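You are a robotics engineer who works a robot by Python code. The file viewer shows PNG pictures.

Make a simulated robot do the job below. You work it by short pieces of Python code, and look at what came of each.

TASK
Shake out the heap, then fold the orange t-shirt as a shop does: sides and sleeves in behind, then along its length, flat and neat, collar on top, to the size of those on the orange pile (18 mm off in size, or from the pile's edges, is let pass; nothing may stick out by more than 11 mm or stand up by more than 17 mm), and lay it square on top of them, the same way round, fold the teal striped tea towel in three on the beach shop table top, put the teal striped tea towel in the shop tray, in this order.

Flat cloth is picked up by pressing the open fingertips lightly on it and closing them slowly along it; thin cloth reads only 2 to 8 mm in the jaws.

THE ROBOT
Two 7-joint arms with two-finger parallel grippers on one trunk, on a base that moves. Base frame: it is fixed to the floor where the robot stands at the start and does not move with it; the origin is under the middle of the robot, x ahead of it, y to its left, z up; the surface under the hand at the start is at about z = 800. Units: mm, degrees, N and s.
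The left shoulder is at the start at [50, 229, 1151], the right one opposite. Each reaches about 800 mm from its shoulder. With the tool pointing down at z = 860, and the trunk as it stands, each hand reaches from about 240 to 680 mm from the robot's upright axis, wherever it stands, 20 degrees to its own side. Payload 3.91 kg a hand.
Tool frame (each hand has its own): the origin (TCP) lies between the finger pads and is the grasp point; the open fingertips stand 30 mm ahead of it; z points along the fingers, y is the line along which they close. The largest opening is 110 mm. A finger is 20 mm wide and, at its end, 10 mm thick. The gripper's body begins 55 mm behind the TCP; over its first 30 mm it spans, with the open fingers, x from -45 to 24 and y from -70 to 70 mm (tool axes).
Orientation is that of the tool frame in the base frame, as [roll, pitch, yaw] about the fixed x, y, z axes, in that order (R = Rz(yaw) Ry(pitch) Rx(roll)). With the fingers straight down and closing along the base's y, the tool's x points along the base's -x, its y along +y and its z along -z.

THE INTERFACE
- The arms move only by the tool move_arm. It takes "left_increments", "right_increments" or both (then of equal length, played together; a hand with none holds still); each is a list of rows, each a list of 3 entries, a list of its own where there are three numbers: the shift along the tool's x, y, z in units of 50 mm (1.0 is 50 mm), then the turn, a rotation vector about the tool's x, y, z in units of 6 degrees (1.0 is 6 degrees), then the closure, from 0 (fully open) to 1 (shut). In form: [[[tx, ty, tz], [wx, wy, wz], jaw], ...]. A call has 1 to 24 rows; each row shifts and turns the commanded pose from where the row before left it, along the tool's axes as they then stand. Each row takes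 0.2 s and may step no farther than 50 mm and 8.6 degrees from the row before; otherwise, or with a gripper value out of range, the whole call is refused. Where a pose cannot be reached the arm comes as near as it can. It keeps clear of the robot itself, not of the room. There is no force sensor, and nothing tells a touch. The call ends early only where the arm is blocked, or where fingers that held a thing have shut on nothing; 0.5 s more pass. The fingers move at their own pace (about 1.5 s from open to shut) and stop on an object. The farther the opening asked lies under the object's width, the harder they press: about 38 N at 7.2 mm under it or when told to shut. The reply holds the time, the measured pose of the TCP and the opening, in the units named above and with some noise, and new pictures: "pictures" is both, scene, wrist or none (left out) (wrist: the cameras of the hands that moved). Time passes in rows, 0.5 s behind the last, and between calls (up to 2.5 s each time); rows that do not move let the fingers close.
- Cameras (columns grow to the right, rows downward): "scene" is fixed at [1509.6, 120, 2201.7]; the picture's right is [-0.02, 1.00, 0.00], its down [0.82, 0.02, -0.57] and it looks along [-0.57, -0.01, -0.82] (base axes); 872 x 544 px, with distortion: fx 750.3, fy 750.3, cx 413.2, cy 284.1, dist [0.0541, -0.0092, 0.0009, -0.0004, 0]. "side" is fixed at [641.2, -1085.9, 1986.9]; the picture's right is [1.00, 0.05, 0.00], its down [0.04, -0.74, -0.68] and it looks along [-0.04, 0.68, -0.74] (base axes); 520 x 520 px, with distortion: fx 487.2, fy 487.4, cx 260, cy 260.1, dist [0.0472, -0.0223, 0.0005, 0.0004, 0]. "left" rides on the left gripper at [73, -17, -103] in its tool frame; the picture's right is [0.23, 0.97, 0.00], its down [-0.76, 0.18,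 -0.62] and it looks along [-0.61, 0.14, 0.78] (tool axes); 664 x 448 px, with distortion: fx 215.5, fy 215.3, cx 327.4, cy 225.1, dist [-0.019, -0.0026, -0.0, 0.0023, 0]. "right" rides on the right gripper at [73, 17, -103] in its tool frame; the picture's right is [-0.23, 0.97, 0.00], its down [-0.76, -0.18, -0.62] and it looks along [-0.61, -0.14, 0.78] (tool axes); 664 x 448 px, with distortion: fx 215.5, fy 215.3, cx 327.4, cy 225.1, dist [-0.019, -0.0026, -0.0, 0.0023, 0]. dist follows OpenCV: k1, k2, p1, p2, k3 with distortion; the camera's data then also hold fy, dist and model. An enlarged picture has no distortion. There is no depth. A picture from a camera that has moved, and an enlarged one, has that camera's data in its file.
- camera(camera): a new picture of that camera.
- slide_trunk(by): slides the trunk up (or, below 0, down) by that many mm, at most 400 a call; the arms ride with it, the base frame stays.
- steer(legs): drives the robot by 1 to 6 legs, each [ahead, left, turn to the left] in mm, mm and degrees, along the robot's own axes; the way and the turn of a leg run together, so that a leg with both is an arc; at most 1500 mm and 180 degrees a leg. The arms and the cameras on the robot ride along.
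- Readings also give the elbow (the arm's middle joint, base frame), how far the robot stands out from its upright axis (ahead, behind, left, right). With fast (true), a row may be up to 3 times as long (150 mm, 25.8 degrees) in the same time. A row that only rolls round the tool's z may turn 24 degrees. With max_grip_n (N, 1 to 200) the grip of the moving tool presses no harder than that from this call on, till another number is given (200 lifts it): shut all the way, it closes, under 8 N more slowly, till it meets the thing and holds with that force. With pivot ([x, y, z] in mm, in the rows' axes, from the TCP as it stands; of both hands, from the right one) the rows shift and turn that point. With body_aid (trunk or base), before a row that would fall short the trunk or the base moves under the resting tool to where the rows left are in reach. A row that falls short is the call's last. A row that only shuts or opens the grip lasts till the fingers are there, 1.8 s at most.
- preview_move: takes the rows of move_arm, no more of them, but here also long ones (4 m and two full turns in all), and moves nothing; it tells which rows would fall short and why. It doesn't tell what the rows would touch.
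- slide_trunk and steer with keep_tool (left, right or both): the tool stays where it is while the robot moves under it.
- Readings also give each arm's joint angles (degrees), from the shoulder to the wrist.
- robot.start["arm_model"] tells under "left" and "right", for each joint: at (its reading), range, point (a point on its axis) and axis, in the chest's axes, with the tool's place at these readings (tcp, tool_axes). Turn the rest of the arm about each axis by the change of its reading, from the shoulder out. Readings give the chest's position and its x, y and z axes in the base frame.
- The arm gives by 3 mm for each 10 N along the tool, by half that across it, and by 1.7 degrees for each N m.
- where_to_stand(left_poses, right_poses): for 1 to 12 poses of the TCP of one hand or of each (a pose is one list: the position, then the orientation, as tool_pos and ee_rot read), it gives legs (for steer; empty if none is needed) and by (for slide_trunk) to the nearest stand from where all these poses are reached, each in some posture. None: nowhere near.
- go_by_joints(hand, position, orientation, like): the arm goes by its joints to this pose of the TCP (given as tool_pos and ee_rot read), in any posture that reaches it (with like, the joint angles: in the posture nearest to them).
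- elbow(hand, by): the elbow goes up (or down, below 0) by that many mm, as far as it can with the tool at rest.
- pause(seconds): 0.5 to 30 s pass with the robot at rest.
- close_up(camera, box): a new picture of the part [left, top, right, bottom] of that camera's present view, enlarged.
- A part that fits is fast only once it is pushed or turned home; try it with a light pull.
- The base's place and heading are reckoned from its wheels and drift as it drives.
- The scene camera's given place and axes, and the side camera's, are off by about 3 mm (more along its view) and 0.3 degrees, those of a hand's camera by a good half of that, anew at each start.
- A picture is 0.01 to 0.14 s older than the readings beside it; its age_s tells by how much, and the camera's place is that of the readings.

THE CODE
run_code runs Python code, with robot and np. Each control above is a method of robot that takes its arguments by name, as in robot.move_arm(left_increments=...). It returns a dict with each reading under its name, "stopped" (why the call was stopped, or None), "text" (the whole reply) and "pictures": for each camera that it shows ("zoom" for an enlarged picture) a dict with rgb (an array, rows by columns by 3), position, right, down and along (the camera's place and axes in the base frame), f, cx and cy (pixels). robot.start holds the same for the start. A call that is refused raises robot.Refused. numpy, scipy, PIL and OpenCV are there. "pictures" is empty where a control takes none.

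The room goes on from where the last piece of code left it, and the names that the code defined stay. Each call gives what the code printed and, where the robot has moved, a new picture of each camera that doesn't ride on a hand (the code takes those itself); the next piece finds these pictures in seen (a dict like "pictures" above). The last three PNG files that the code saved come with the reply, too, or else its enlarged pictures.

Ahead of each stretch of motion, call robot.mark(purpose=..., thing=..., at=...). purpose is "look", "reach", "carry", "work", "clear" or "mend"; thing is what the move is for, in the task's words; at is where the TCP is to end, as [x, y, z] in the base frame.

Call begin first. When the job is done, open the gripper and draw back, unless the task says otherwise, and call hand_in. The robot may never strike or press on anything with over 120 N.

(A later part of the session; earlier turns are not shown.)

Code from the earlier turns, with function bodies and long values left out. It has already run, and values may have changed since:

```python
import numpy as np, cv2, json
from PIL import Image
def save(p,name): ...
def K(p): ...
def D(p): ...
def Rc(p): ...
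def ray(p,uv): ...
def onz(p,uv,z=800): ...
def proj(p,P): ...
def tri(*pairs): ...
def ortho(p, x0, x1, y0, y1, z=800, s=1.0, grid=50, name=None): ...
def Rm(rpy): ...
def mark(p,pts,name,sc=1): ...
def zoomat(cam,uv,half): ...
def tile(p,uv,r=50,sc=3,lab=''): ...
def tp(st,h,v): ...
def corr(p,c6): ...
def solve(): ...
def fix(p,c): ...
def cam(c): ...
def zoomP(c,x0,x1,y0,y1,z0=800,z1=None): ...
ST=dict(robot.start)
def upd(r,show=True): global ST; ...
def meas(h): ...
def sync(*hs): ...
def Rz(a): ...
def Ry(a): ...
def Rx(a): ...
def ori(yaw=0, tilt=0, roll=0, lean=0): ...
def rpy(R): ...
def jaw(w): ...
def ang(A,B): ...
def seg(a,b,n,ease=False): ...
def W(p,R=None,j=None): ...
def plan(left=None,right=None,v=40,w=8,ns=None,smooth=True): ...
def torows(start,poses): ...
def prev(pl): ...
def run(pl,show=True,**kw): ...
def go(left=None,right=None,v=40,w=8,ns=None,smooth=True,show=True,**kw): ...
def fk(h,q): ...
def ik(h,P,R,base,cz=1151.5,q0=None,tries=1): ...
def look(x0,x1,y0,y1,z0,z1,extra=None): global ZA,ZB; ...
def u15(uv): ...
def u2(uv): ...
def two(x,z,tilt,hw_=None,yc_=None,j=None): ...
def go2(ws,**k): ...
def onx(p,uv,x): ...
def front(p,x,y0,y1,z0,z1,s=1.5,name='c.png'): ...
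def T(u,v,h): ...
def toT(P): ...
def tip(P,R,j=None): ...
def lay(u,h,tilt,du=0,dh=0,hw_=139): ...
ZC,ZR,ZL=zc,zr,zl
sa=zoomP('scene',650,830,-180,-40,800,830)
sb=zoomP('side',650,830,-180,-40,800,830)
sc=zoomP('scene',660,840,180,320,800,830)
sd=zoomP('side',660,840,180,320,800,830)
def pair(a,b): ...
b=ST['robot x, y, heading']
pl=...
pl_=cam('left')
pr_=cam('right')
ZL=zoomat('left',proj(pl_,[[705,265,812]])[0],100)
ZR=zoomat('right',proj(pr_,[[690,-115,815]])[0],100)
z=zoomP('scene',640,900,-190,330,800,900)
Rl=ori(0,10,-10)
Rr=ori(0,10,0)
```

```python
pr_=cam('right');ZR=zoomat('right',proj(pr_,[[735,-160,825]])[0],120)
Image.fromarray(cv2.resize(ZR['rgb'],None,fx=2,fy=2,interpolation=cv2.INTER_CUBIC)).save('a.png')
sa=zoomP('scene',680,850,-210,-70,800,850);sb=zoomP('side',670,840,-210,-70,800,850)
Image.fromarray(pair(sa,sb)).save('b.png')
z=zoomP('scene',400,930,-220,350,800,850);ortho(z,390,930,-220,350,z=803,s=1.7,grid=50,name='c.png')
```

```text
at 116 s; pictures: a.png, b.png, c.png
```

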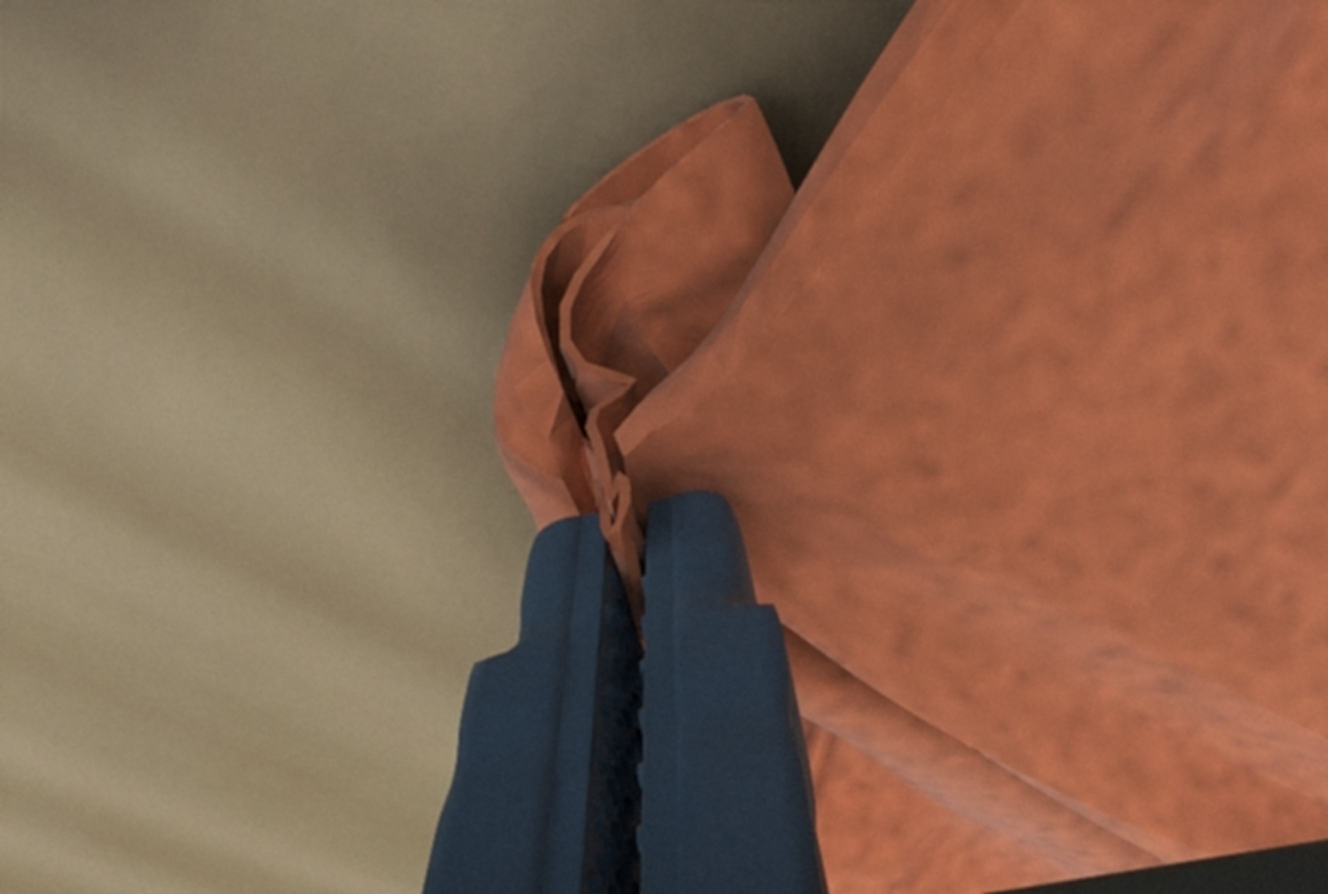

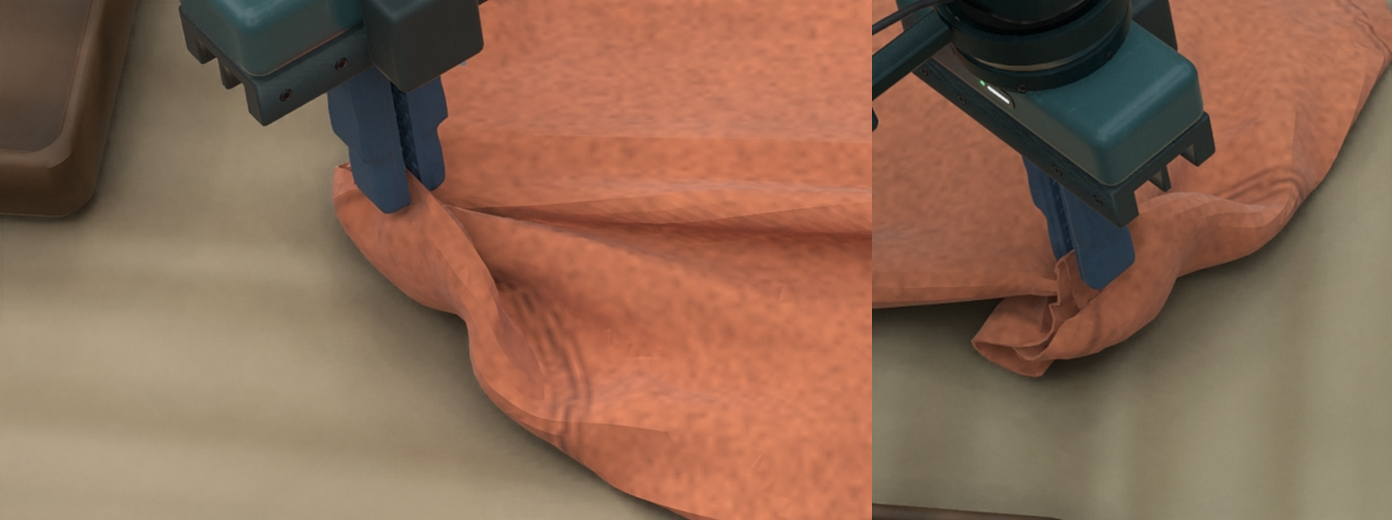

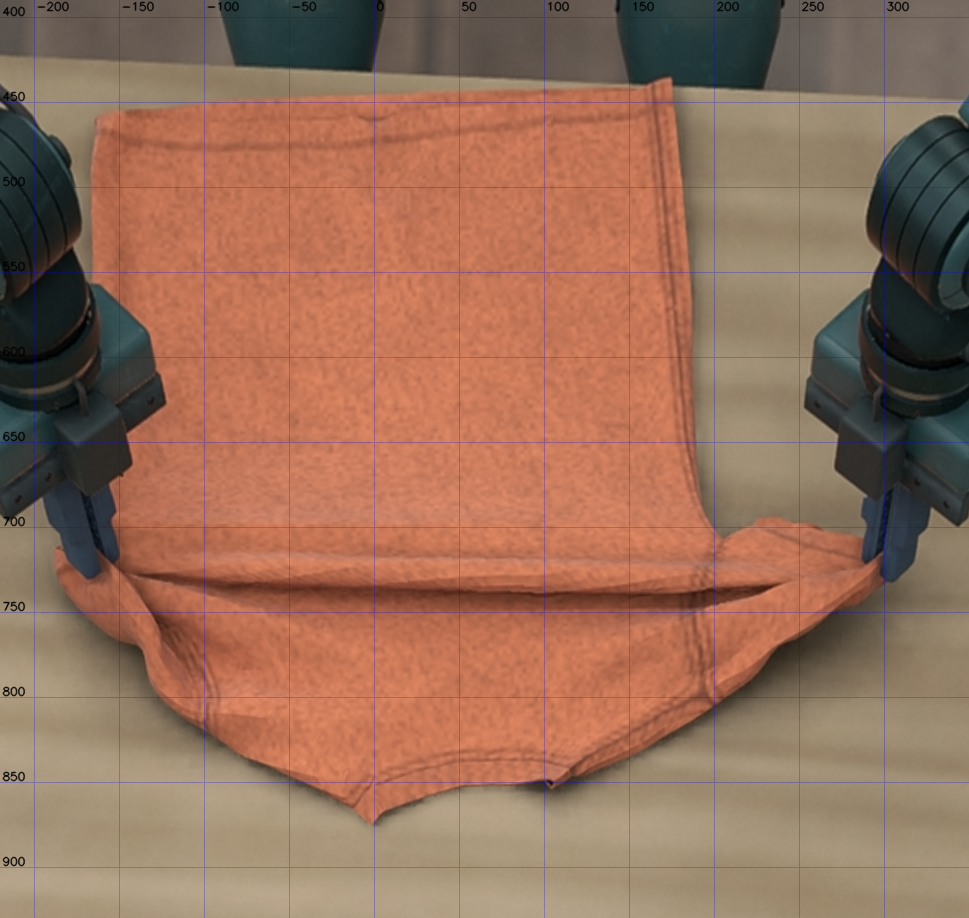

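```python
robot.mark(purpose='mend',thing='orange t-shirt',at=[735,-162,856])
go(right=[tip((741,-162,827),ori(0,12,38))],left=[tip((745,302,830),ori(0,12,-44))],v=10,show=False)
go(right=[W(None,None,jaw(15))],ns=[1])
pr_=cam('right');ZR=zoomat('right',proj(pr_,[[738,-160,820]])[0],120)
Image.fromarray(cv2.resize(ZR['rgb'],None,fx=2,fy=2,interpolation=cv2.INTER_CUBIC)).save('a.png')
sa=zoomP('scene',680,850,-210,-70,800,850);sb=zoomP('side',670,840,-210,-70,800,850)
Image.fromarray(pair(sa,sb)).save('b.png')
```

```text
t 117.5 stopped: None base [184.8, 69.0, -2.7] chest z 1152.2
  left [738.8, 302.2, 859.6] [171.4, 8.6, 135.4] w 3.1 q [88, 45, -107, 89, 79, -64, 6] elb [489, 495, 1140]
  right [734.4, -162.4, 856.3] [-172.5, 9.6, -141.4] w 14.6 q [94, 36, -118, 85, -94, 57, -169] elb [484, -340, 1164]
  err {'right': ([-0.4, -0.4, -0.0], np.float64(0.2))}
at 118 s; pictures: scene, side, a.png, b.png
```

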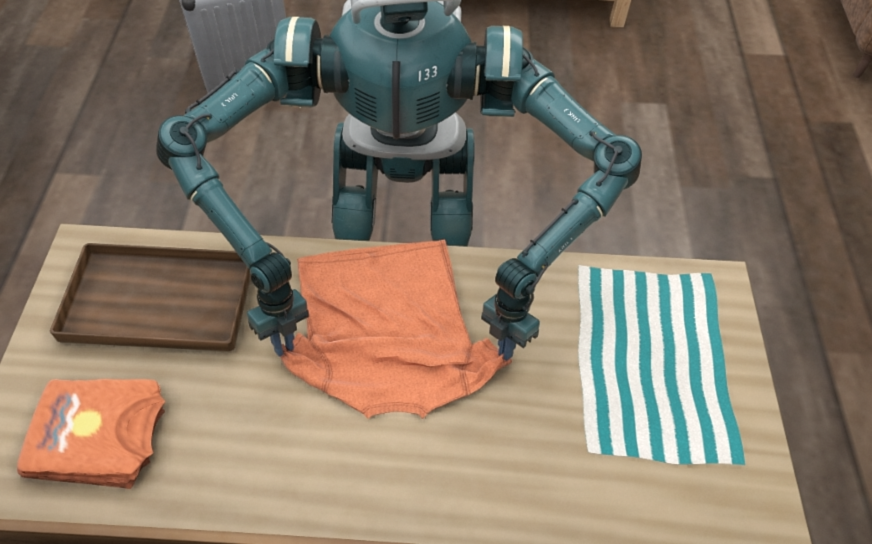

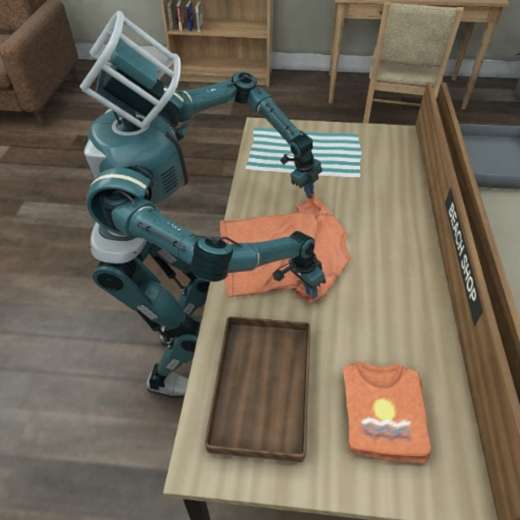

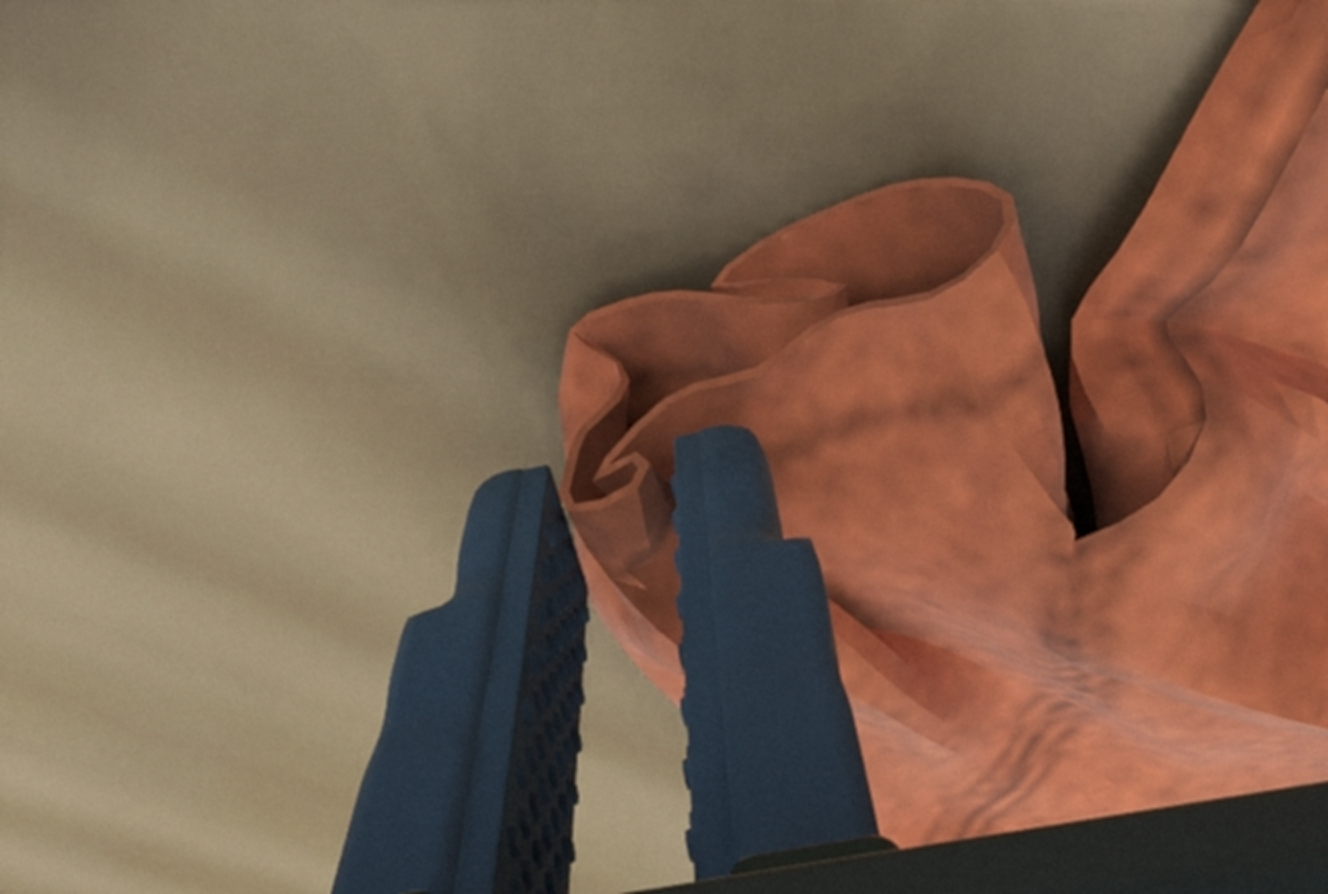

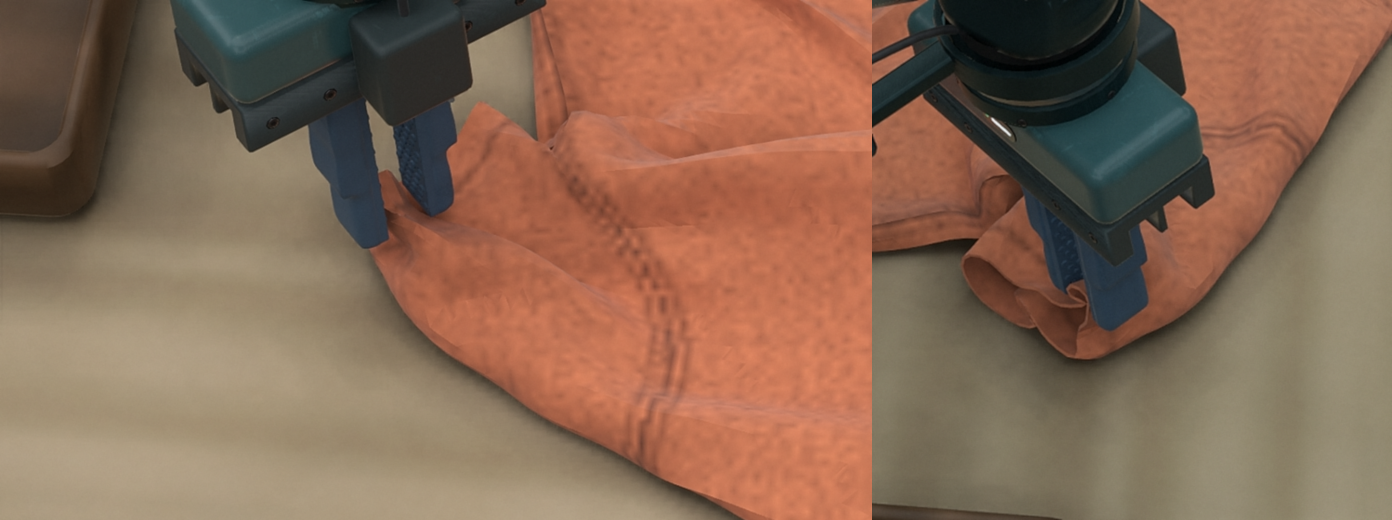

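```python
go(right=[tip((741,-163,820),ori(0,12,38))],v=7,show=False)
go(right=[W(None,None,1)],ns=[1],max_grip_n=15)
robot.mark(purpose='work',thing='orange t-shirt',at=[790,310,862])
pl=plan(right=[tip((762,-180,832),ori(0,18,32)),tip((805,-182,832),ori(0,22,28))],left=[tip((765,310,832),ori(0,18,-44)),tip((800,312,832),ori(0,22,-44))],v=14)
prev(pl);run(pl)
look(400,950,-230,380,800,860)
ortho(ZA,390,960,-230,380,z=803,s=1.6,grid=50,name='c.png')
```

```text
t 119.2 stopped: None base [184.8, 69.0, -2.7] chest z 1152.3
  left [739.0, 301.5, 859.5] [171.4, 8.7, 135.4] w 3.1 q [88, 45, -107, 89, 79, -64, 6] elb [489, 495, 1140]
  right [734.3, -162.6, 849.5] [-172.5, 9.6, -141.4] w 3.1 q [94, 36, -118, 84, -94, 57, -169] elb [485, -339, 1160]
  err {'right': ([-0.5, 0.4, 0.2], np.float64(0.2))}
5 rows: every row is in reach
t 121.3 stopped: None base [184.8, 69.0, -2.7] chest z 1152.3
  left [788.5, 311.7, 859.7] [164.1, 15.6, 133.9] w 3.1 q [86, 44, -106, 83, 71, -56, 6] elb [494, 488, 1132]
  right [793.4, -182.1, 859.6] [-169.2, 19.4, -150.0] w 3.1 q [92, 35, -116, 76, -99, 50, -162] elb [489, -332, 1152]
  err {'left': ([-0.3, -0.3, -0.1], np.float64(0.3)), 'right': ([-0.4, -0.1, -0.2], np.float64(0.2))}
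at 121 s; pictures: scene, side, a.png, b.png, c.png
```

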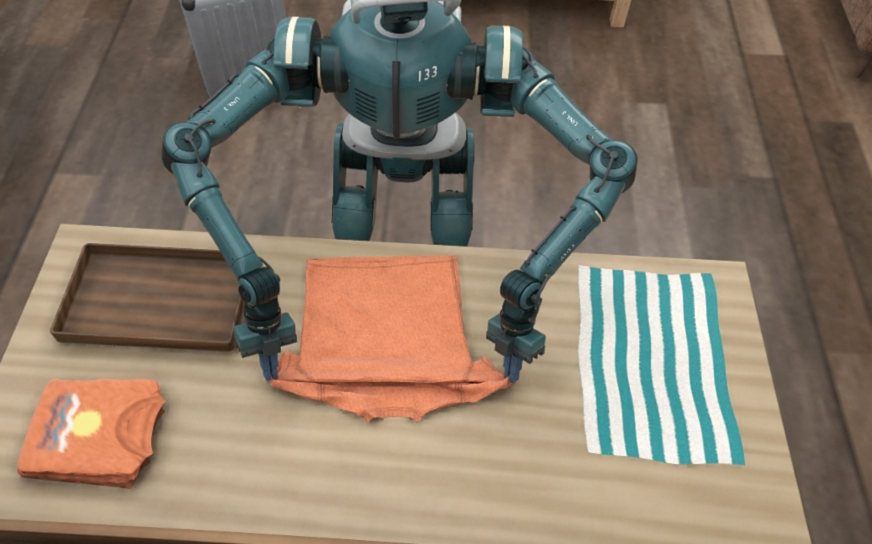

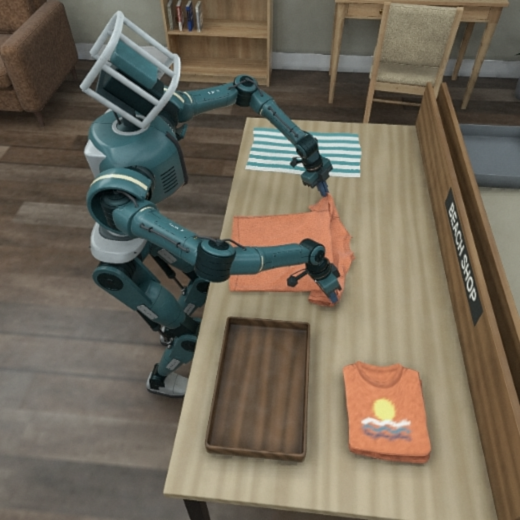

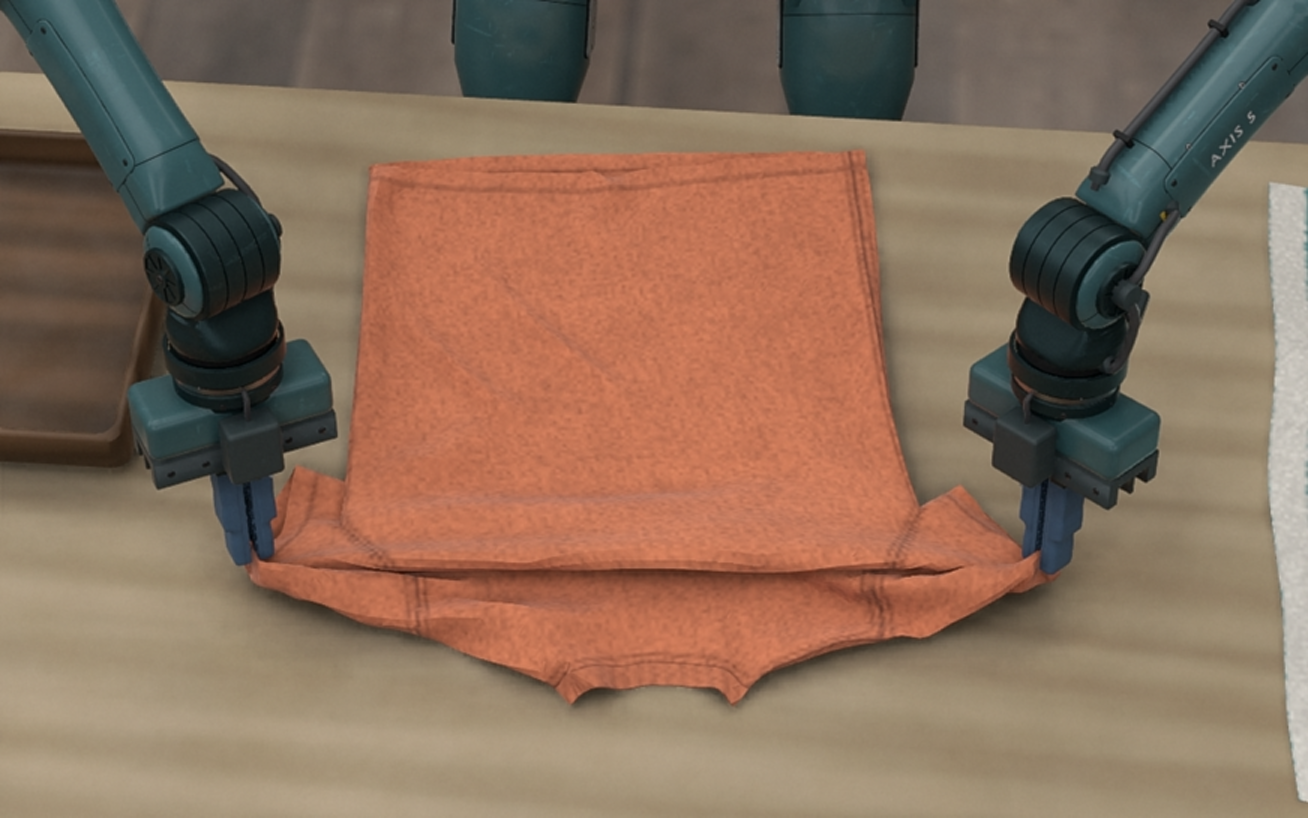

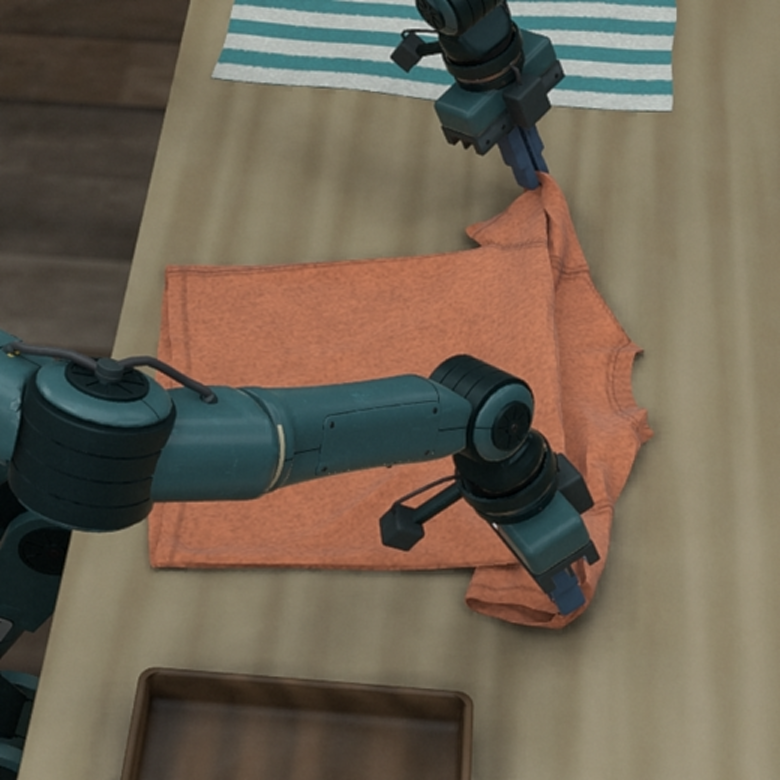

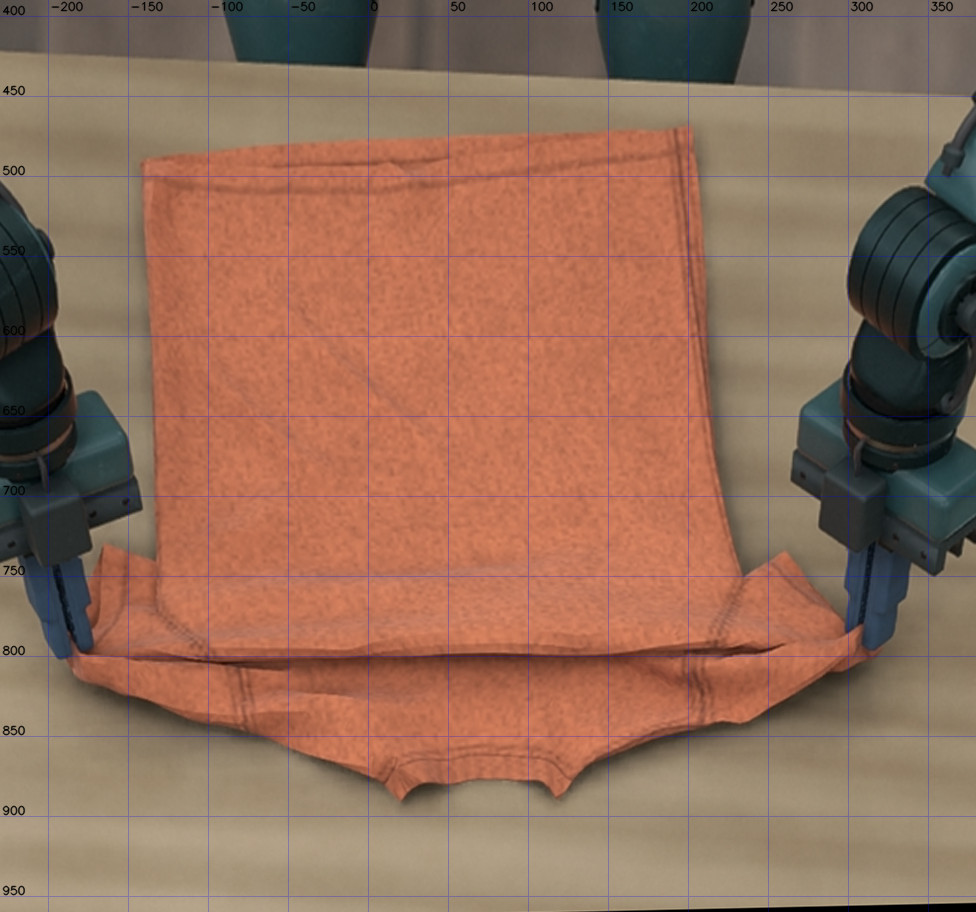

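```python
robot.mark(purpose='clear',thing='orange t-shirt',at=[800,240,900])
go(right=[tip((806,-177,809),ori(0,22,28))],left=[tip((800,306,811),ori(0,22,-44))],v=12,show=False)
go(left=[W(None,None,jaw(30))],right=[W(None,None,jaw(30))],ns=[1],show=False)
pl=plan(right=[tip((809,-182,850),ori(0,24,24),jaw(45)),tip((790,-110,885),ori(0,30,0),jaw(76))],left=[tip((803,311,850),ori(0,24,-36),jaw(45)),tip((785,240,885),ori(0,30,-5),jaw(76))],v=[20,28])
prev(pl);run(pl)
look(700,950,-230,380,800,860)
z=zoomP('scene',430,950,-230,380,800,860);ortho(z,430,960,-230,380,z=803,s=1.7,grid=50,name='c.png')
```

```text
7 rows: every row is in reach
t 125.0 stopped: None base [184.8, 69.0, -2.7] chest z 1153.4
  left [769.2, 239.0, 911.3] [177.1, 29.8, 174.4] w 75.8 q [87, 41, -100, 96, 58, -64, 62] elb [502, 477, 1138]
  right [774.6, -109.9, 911.6] [179.8, 30.0, -180.0] w 76.2 q [96, 33, -114, 90, -114, 54, -113] elb [493, -324, 1176]
  err {'left': ([-0.8, -1.0, 0.3], np.float64(0.2)), 'right': ([-0.4, 0.1, 0.6], np.float64(0.2))}
at 125 s; pictures: scene, side, a.png, b.png, c.png
```

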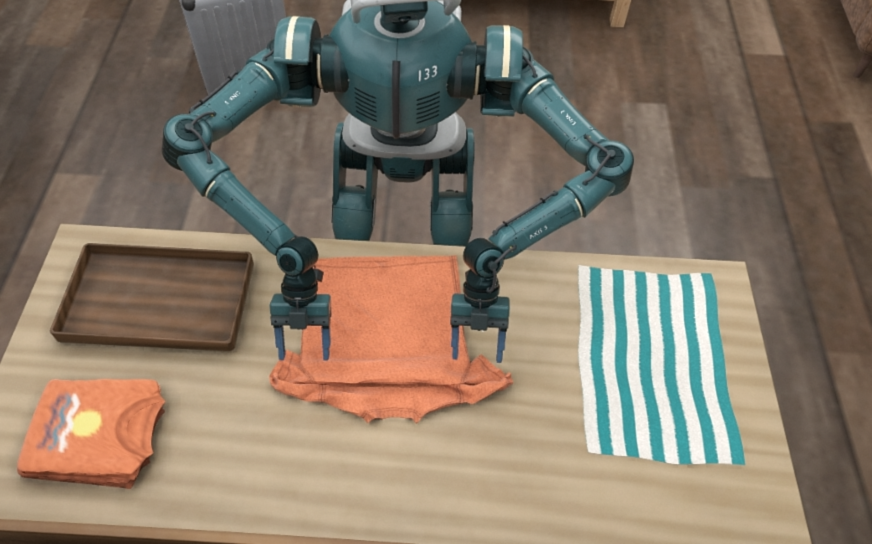

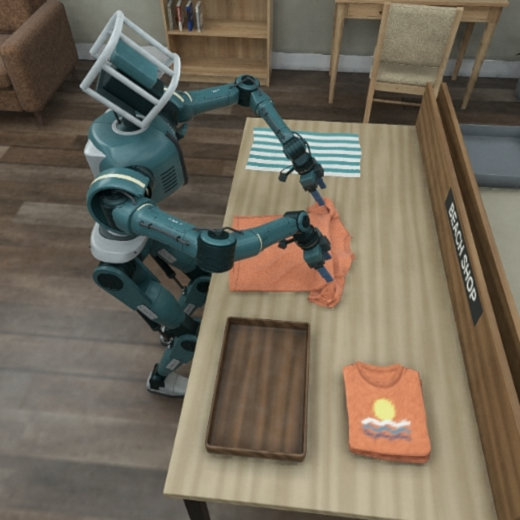

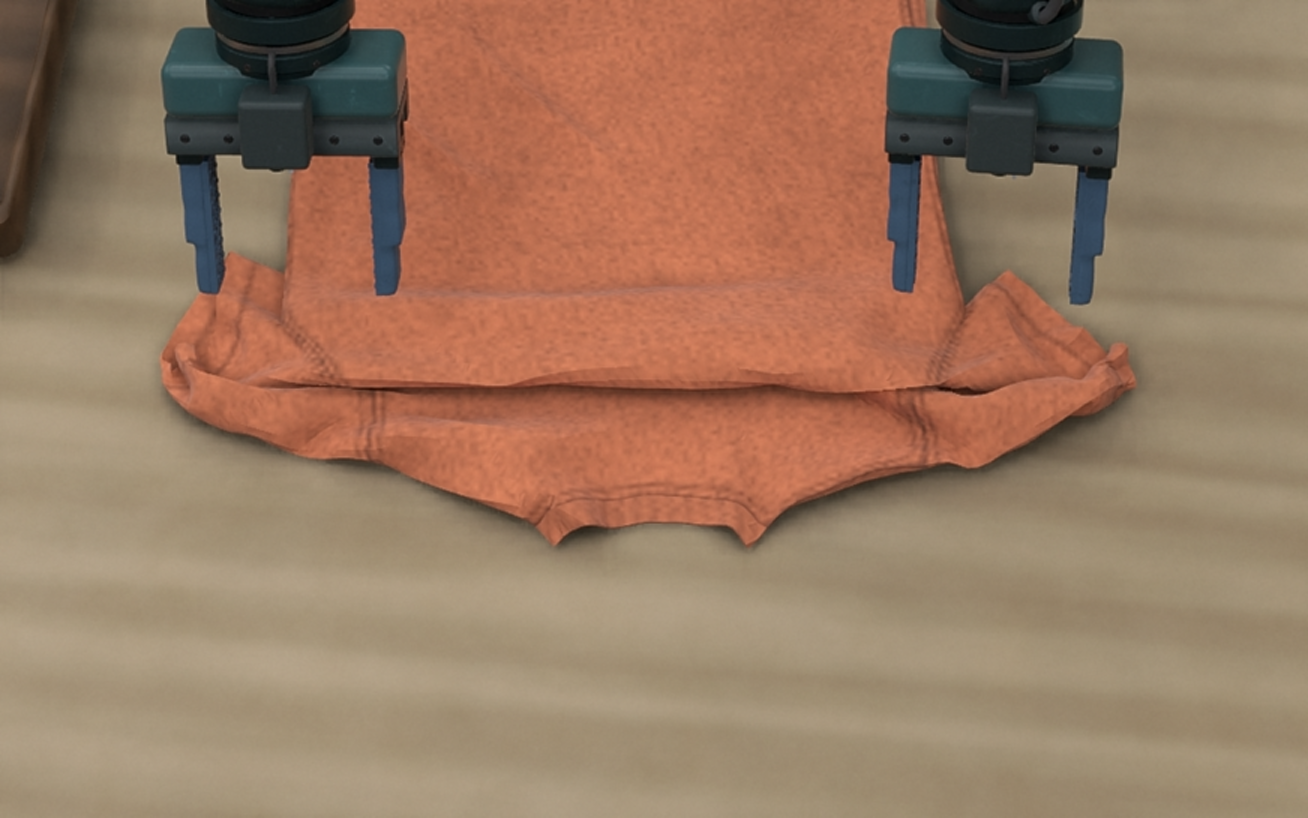

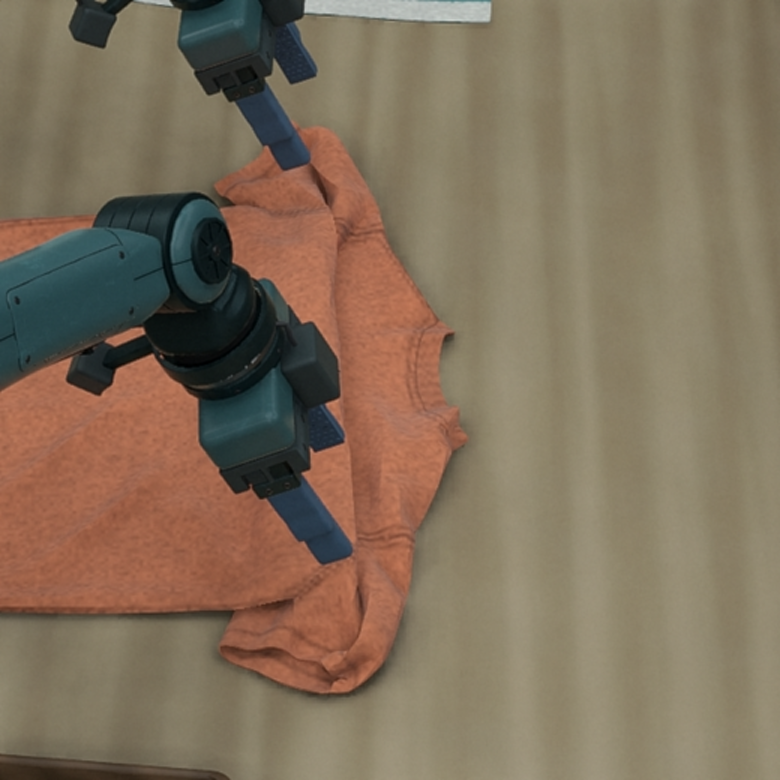

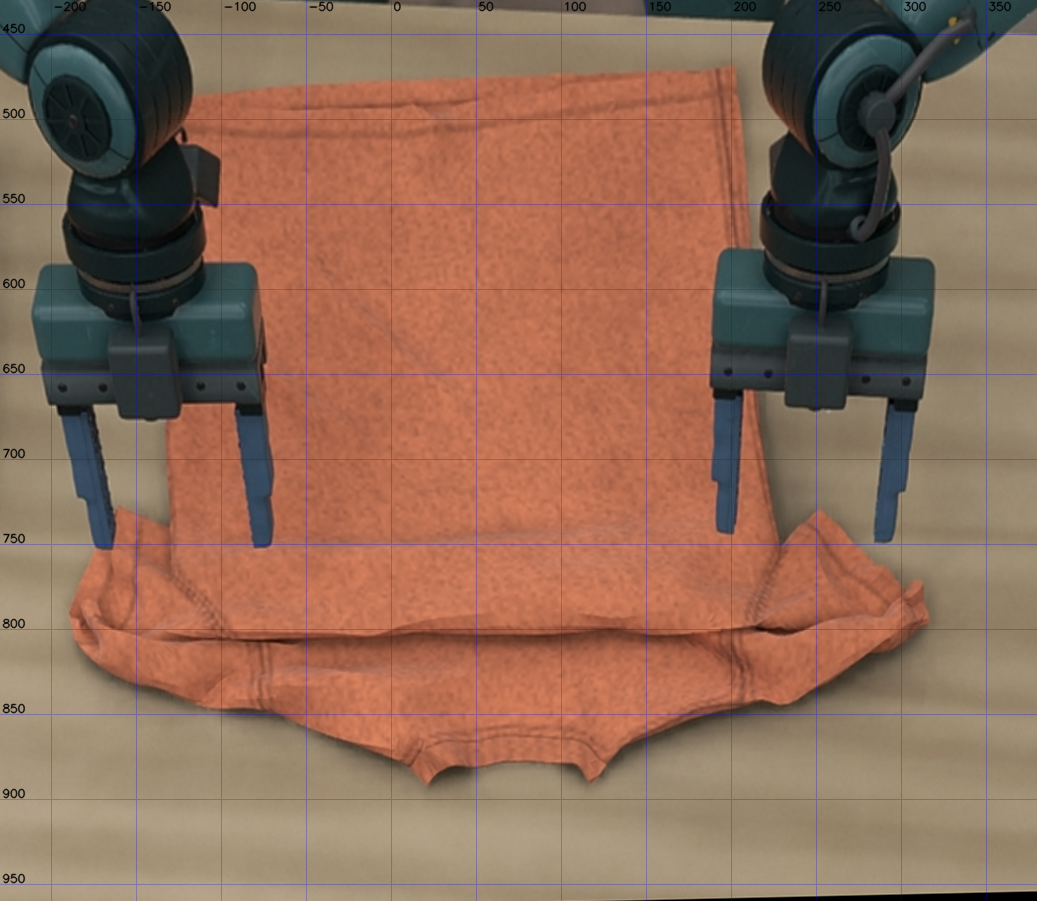

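```python
b=(220,58,-2.7)
def chk(h,w,b,**k):print(h,np.round(w[0]),ik(h,w[0],w[1],b,**k))
chk('right',tip((917,-15,806),ori(3,36)),b);chk('left',tip((911,156,808),ori(3,36)),b)
chk('left',tip((840,25,812),ori(0,30,45)),b);chk('left',tip((825,315,805),ori(0,25,-45)),b)
chk('right',tip((487,195,802),ori(4)),b);chk('right',tip((497,65,812),ori(4,0,0,25)),b)
chk('left',tip((507,-130,802),ori(4)),b);chk('left',tip((497,0,812),ori(4,0,0,-25)),b)
chk('right',tip((855,-190,805),ori(0,25,30)),b);chk('right',tip((840,95,812),ori(0,30,-45)),b)
robot.mark(purpose='reach',thing='orange t-shirt',at=[826,152,832])
upd(robot.steer(legs=[[36,-9,0]]),False);sync()
Rp=ori(3,34)
pl=plan(left=[tip((843,154,850),Rp,jaw(74)),tip((842,152,818),Rp),tip((842,152,807),Rp)],right=[tip((849,-20,850),Rp,jaw(74)),tip((848,-20,816),Rp),tip((848,-20,805),Rp)],v=[25,14,6])
prev(pl);run(pl)
look(760,950,-130,260,800,860)
```

```text
right [899. -16. 830.] (0.0, [78, 5, -104, 47, -120, 46, -125], [561.0, -194.0, 1081.0])
left [893. 155. 832.] (0.0, [63, 17, -72, 61, 34, -63, 55], [555.0, 344.0, 1018.0])
left [825.  25. 838.] (0.0, [64, 4, -76, 64, 35, -74, 109], [563.0, 274.0, 1021.0])
left [812. 315. 832.] (0.0, [62, 47, -75, 85, 54, -64, 0], [491.0, 489.0, 1049.0])
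right [487. 195. 832.] (0.0, [75, -13, -102, 92, -105, 82, -78], [548.0, -96.0, 1069.0])
right [498.  52. 839.] (0.0, [66, 31, -97, 125, -117, 62, -91], [504.0, -327.0, 1038.0])
left [ 507. -130.  832.] (0.0, [70, -16, -97, 81, 71, -86, 106], [549.0, 166.0, 1049.0])
left [496.  13. 839.] (0.0, [53, 26, -86, 125, 50, -74, 102], [516.0, 390.0, 978.0])
right [ 842. -190.  832.] (0.0, [83, 32, -107, 69, -107, 49, -165], [522.0, -335.0, 1112.0])
right [825.  95. 838.] (0.0, [78, -5, -101, 54, -123, 61, -66], [560.0, -140.0, 1083.0])
10 rows: every row is in reach
t 128.7 stopped: None base [225.2, 61.8, -2.1] chest z 1153.4
  left [825.5, 150.8, 835.3] [-179.9, 34.3, -177.0] w 72.1 q [77, 25, -101, 82, 45, -62, 80] elb [569, 388, 1086]
  right [831.7, -21.3, 832.4] [-179.7, 34.3, -177.0] w 73.1 q [85, 15, -114, 74, -125, 50, -104] elb [565, -244, 1119]
  err {'left': ([0.3, -0.3, 3.4], np.float64(0.3)), 'right': ([0.5, -0.4, 2.5], np.float64(0.4))}
at 129 s; pictures: scene, side, a.png, b.png
```

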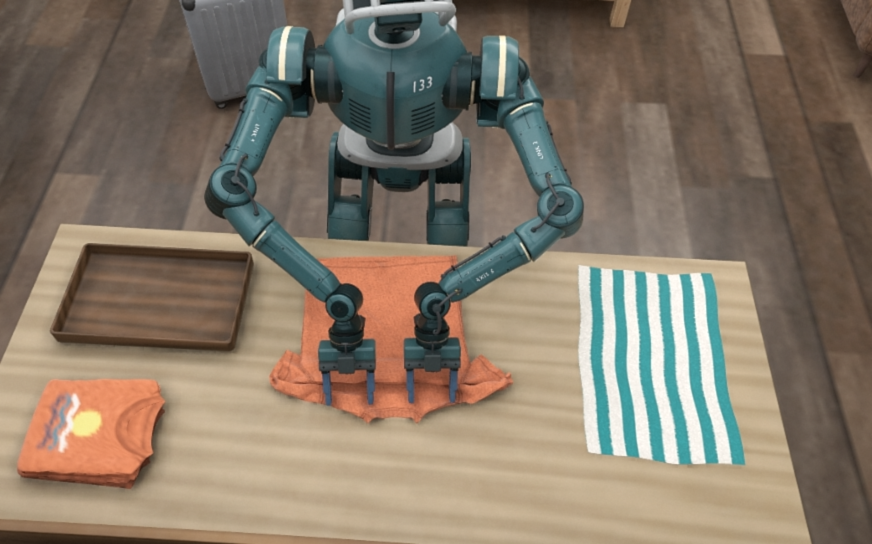

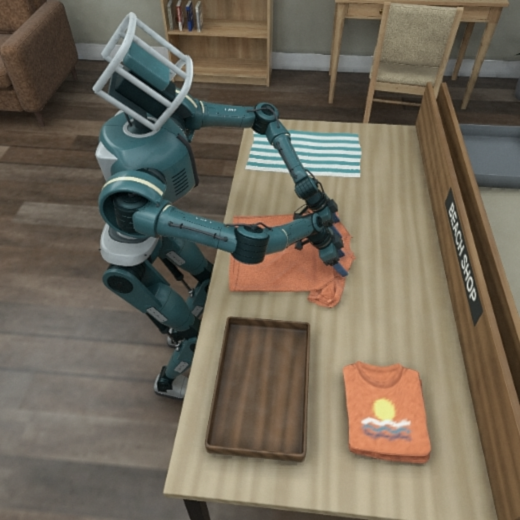

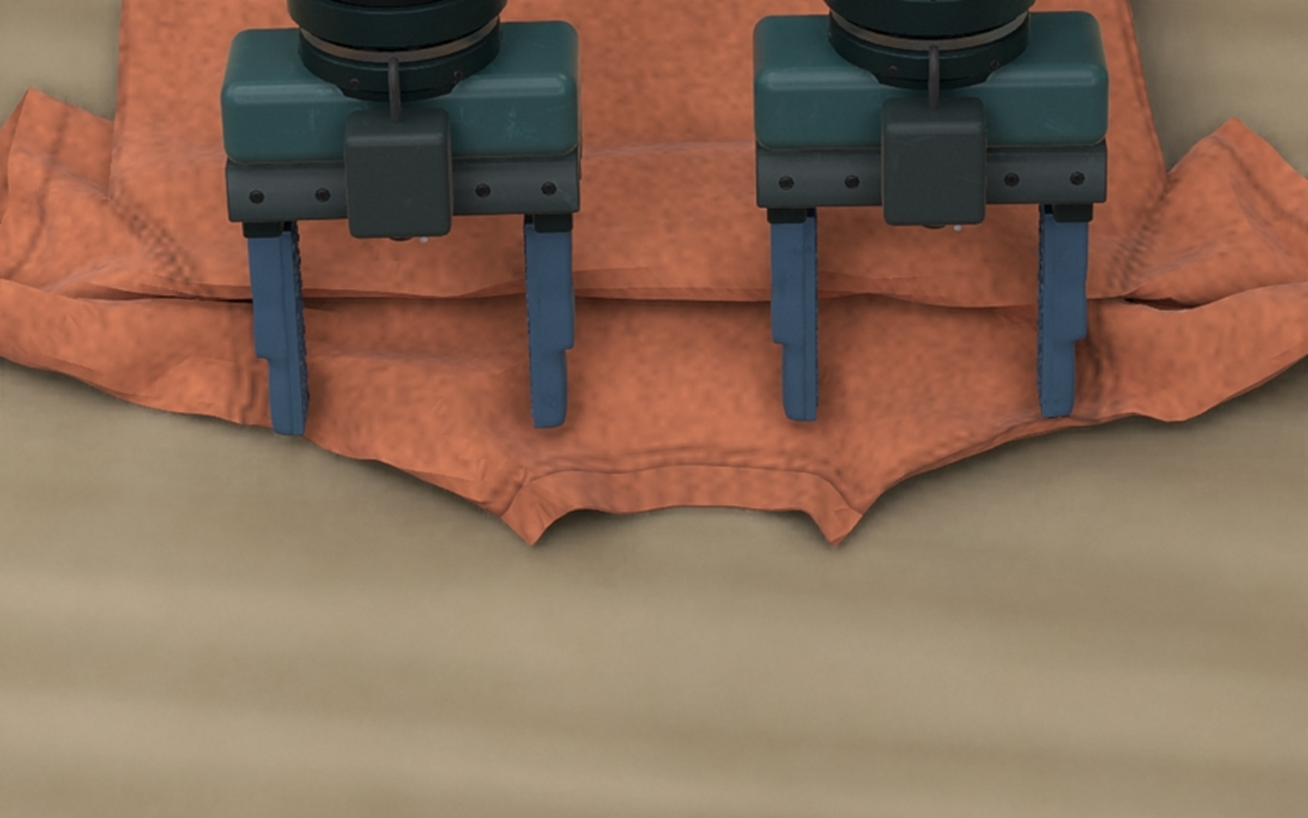

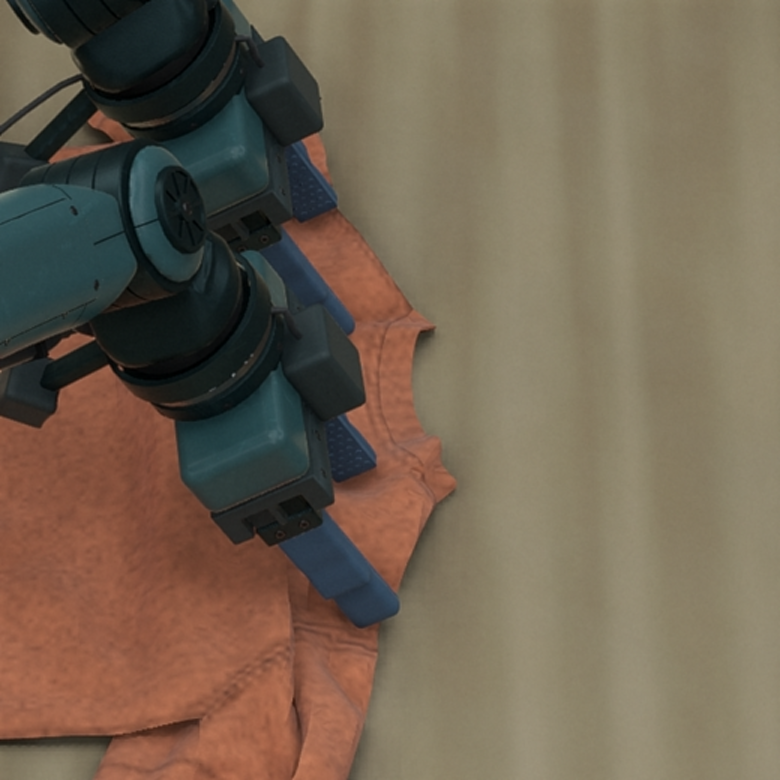

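```python
robot.mark(purpose='work',thing='orange t-shirt',at=[896,153,833])
pl=plan(left=[tip((914,154,808),Rp)],right=[tip((922,-26,805.5),Rp)],v=12)
prev(pl);run(pl)
look(740,1000,-230,380,800,860)
z=zoomP('scene',430,1000,-230,380,800,860);ortho(z,430,1000,-230,380,z=803,s=1.7,grid=50,name='c.png')
```

```text
7 rows: every row is in reach
t 131.3 stopped: None base [225.2, 61.8, -2.1] chest z 1153.3
  left [896.8, 151.3, 835.5] [-180.0, 34.3, -176.8] w 72.1 q [77, 16, -99, 59, 53, -54, 65] elb [581, 341, 1082]
  right [904.9, -26.6, 832.2] [-179.7, 33.9, -177.0] w 73.1 q [81, 5, -110, 46, -111, 44, -127] elb [570, -192, 1097]
  err {'left': ([-0.4, -1.8, 2.6], np.float64(0.4)), 'right': ([-0.3, 0.3, 1.8], np.float64(0.3))}
at 132 s; pictures: scene, side, a.png, b.png, c.png
```

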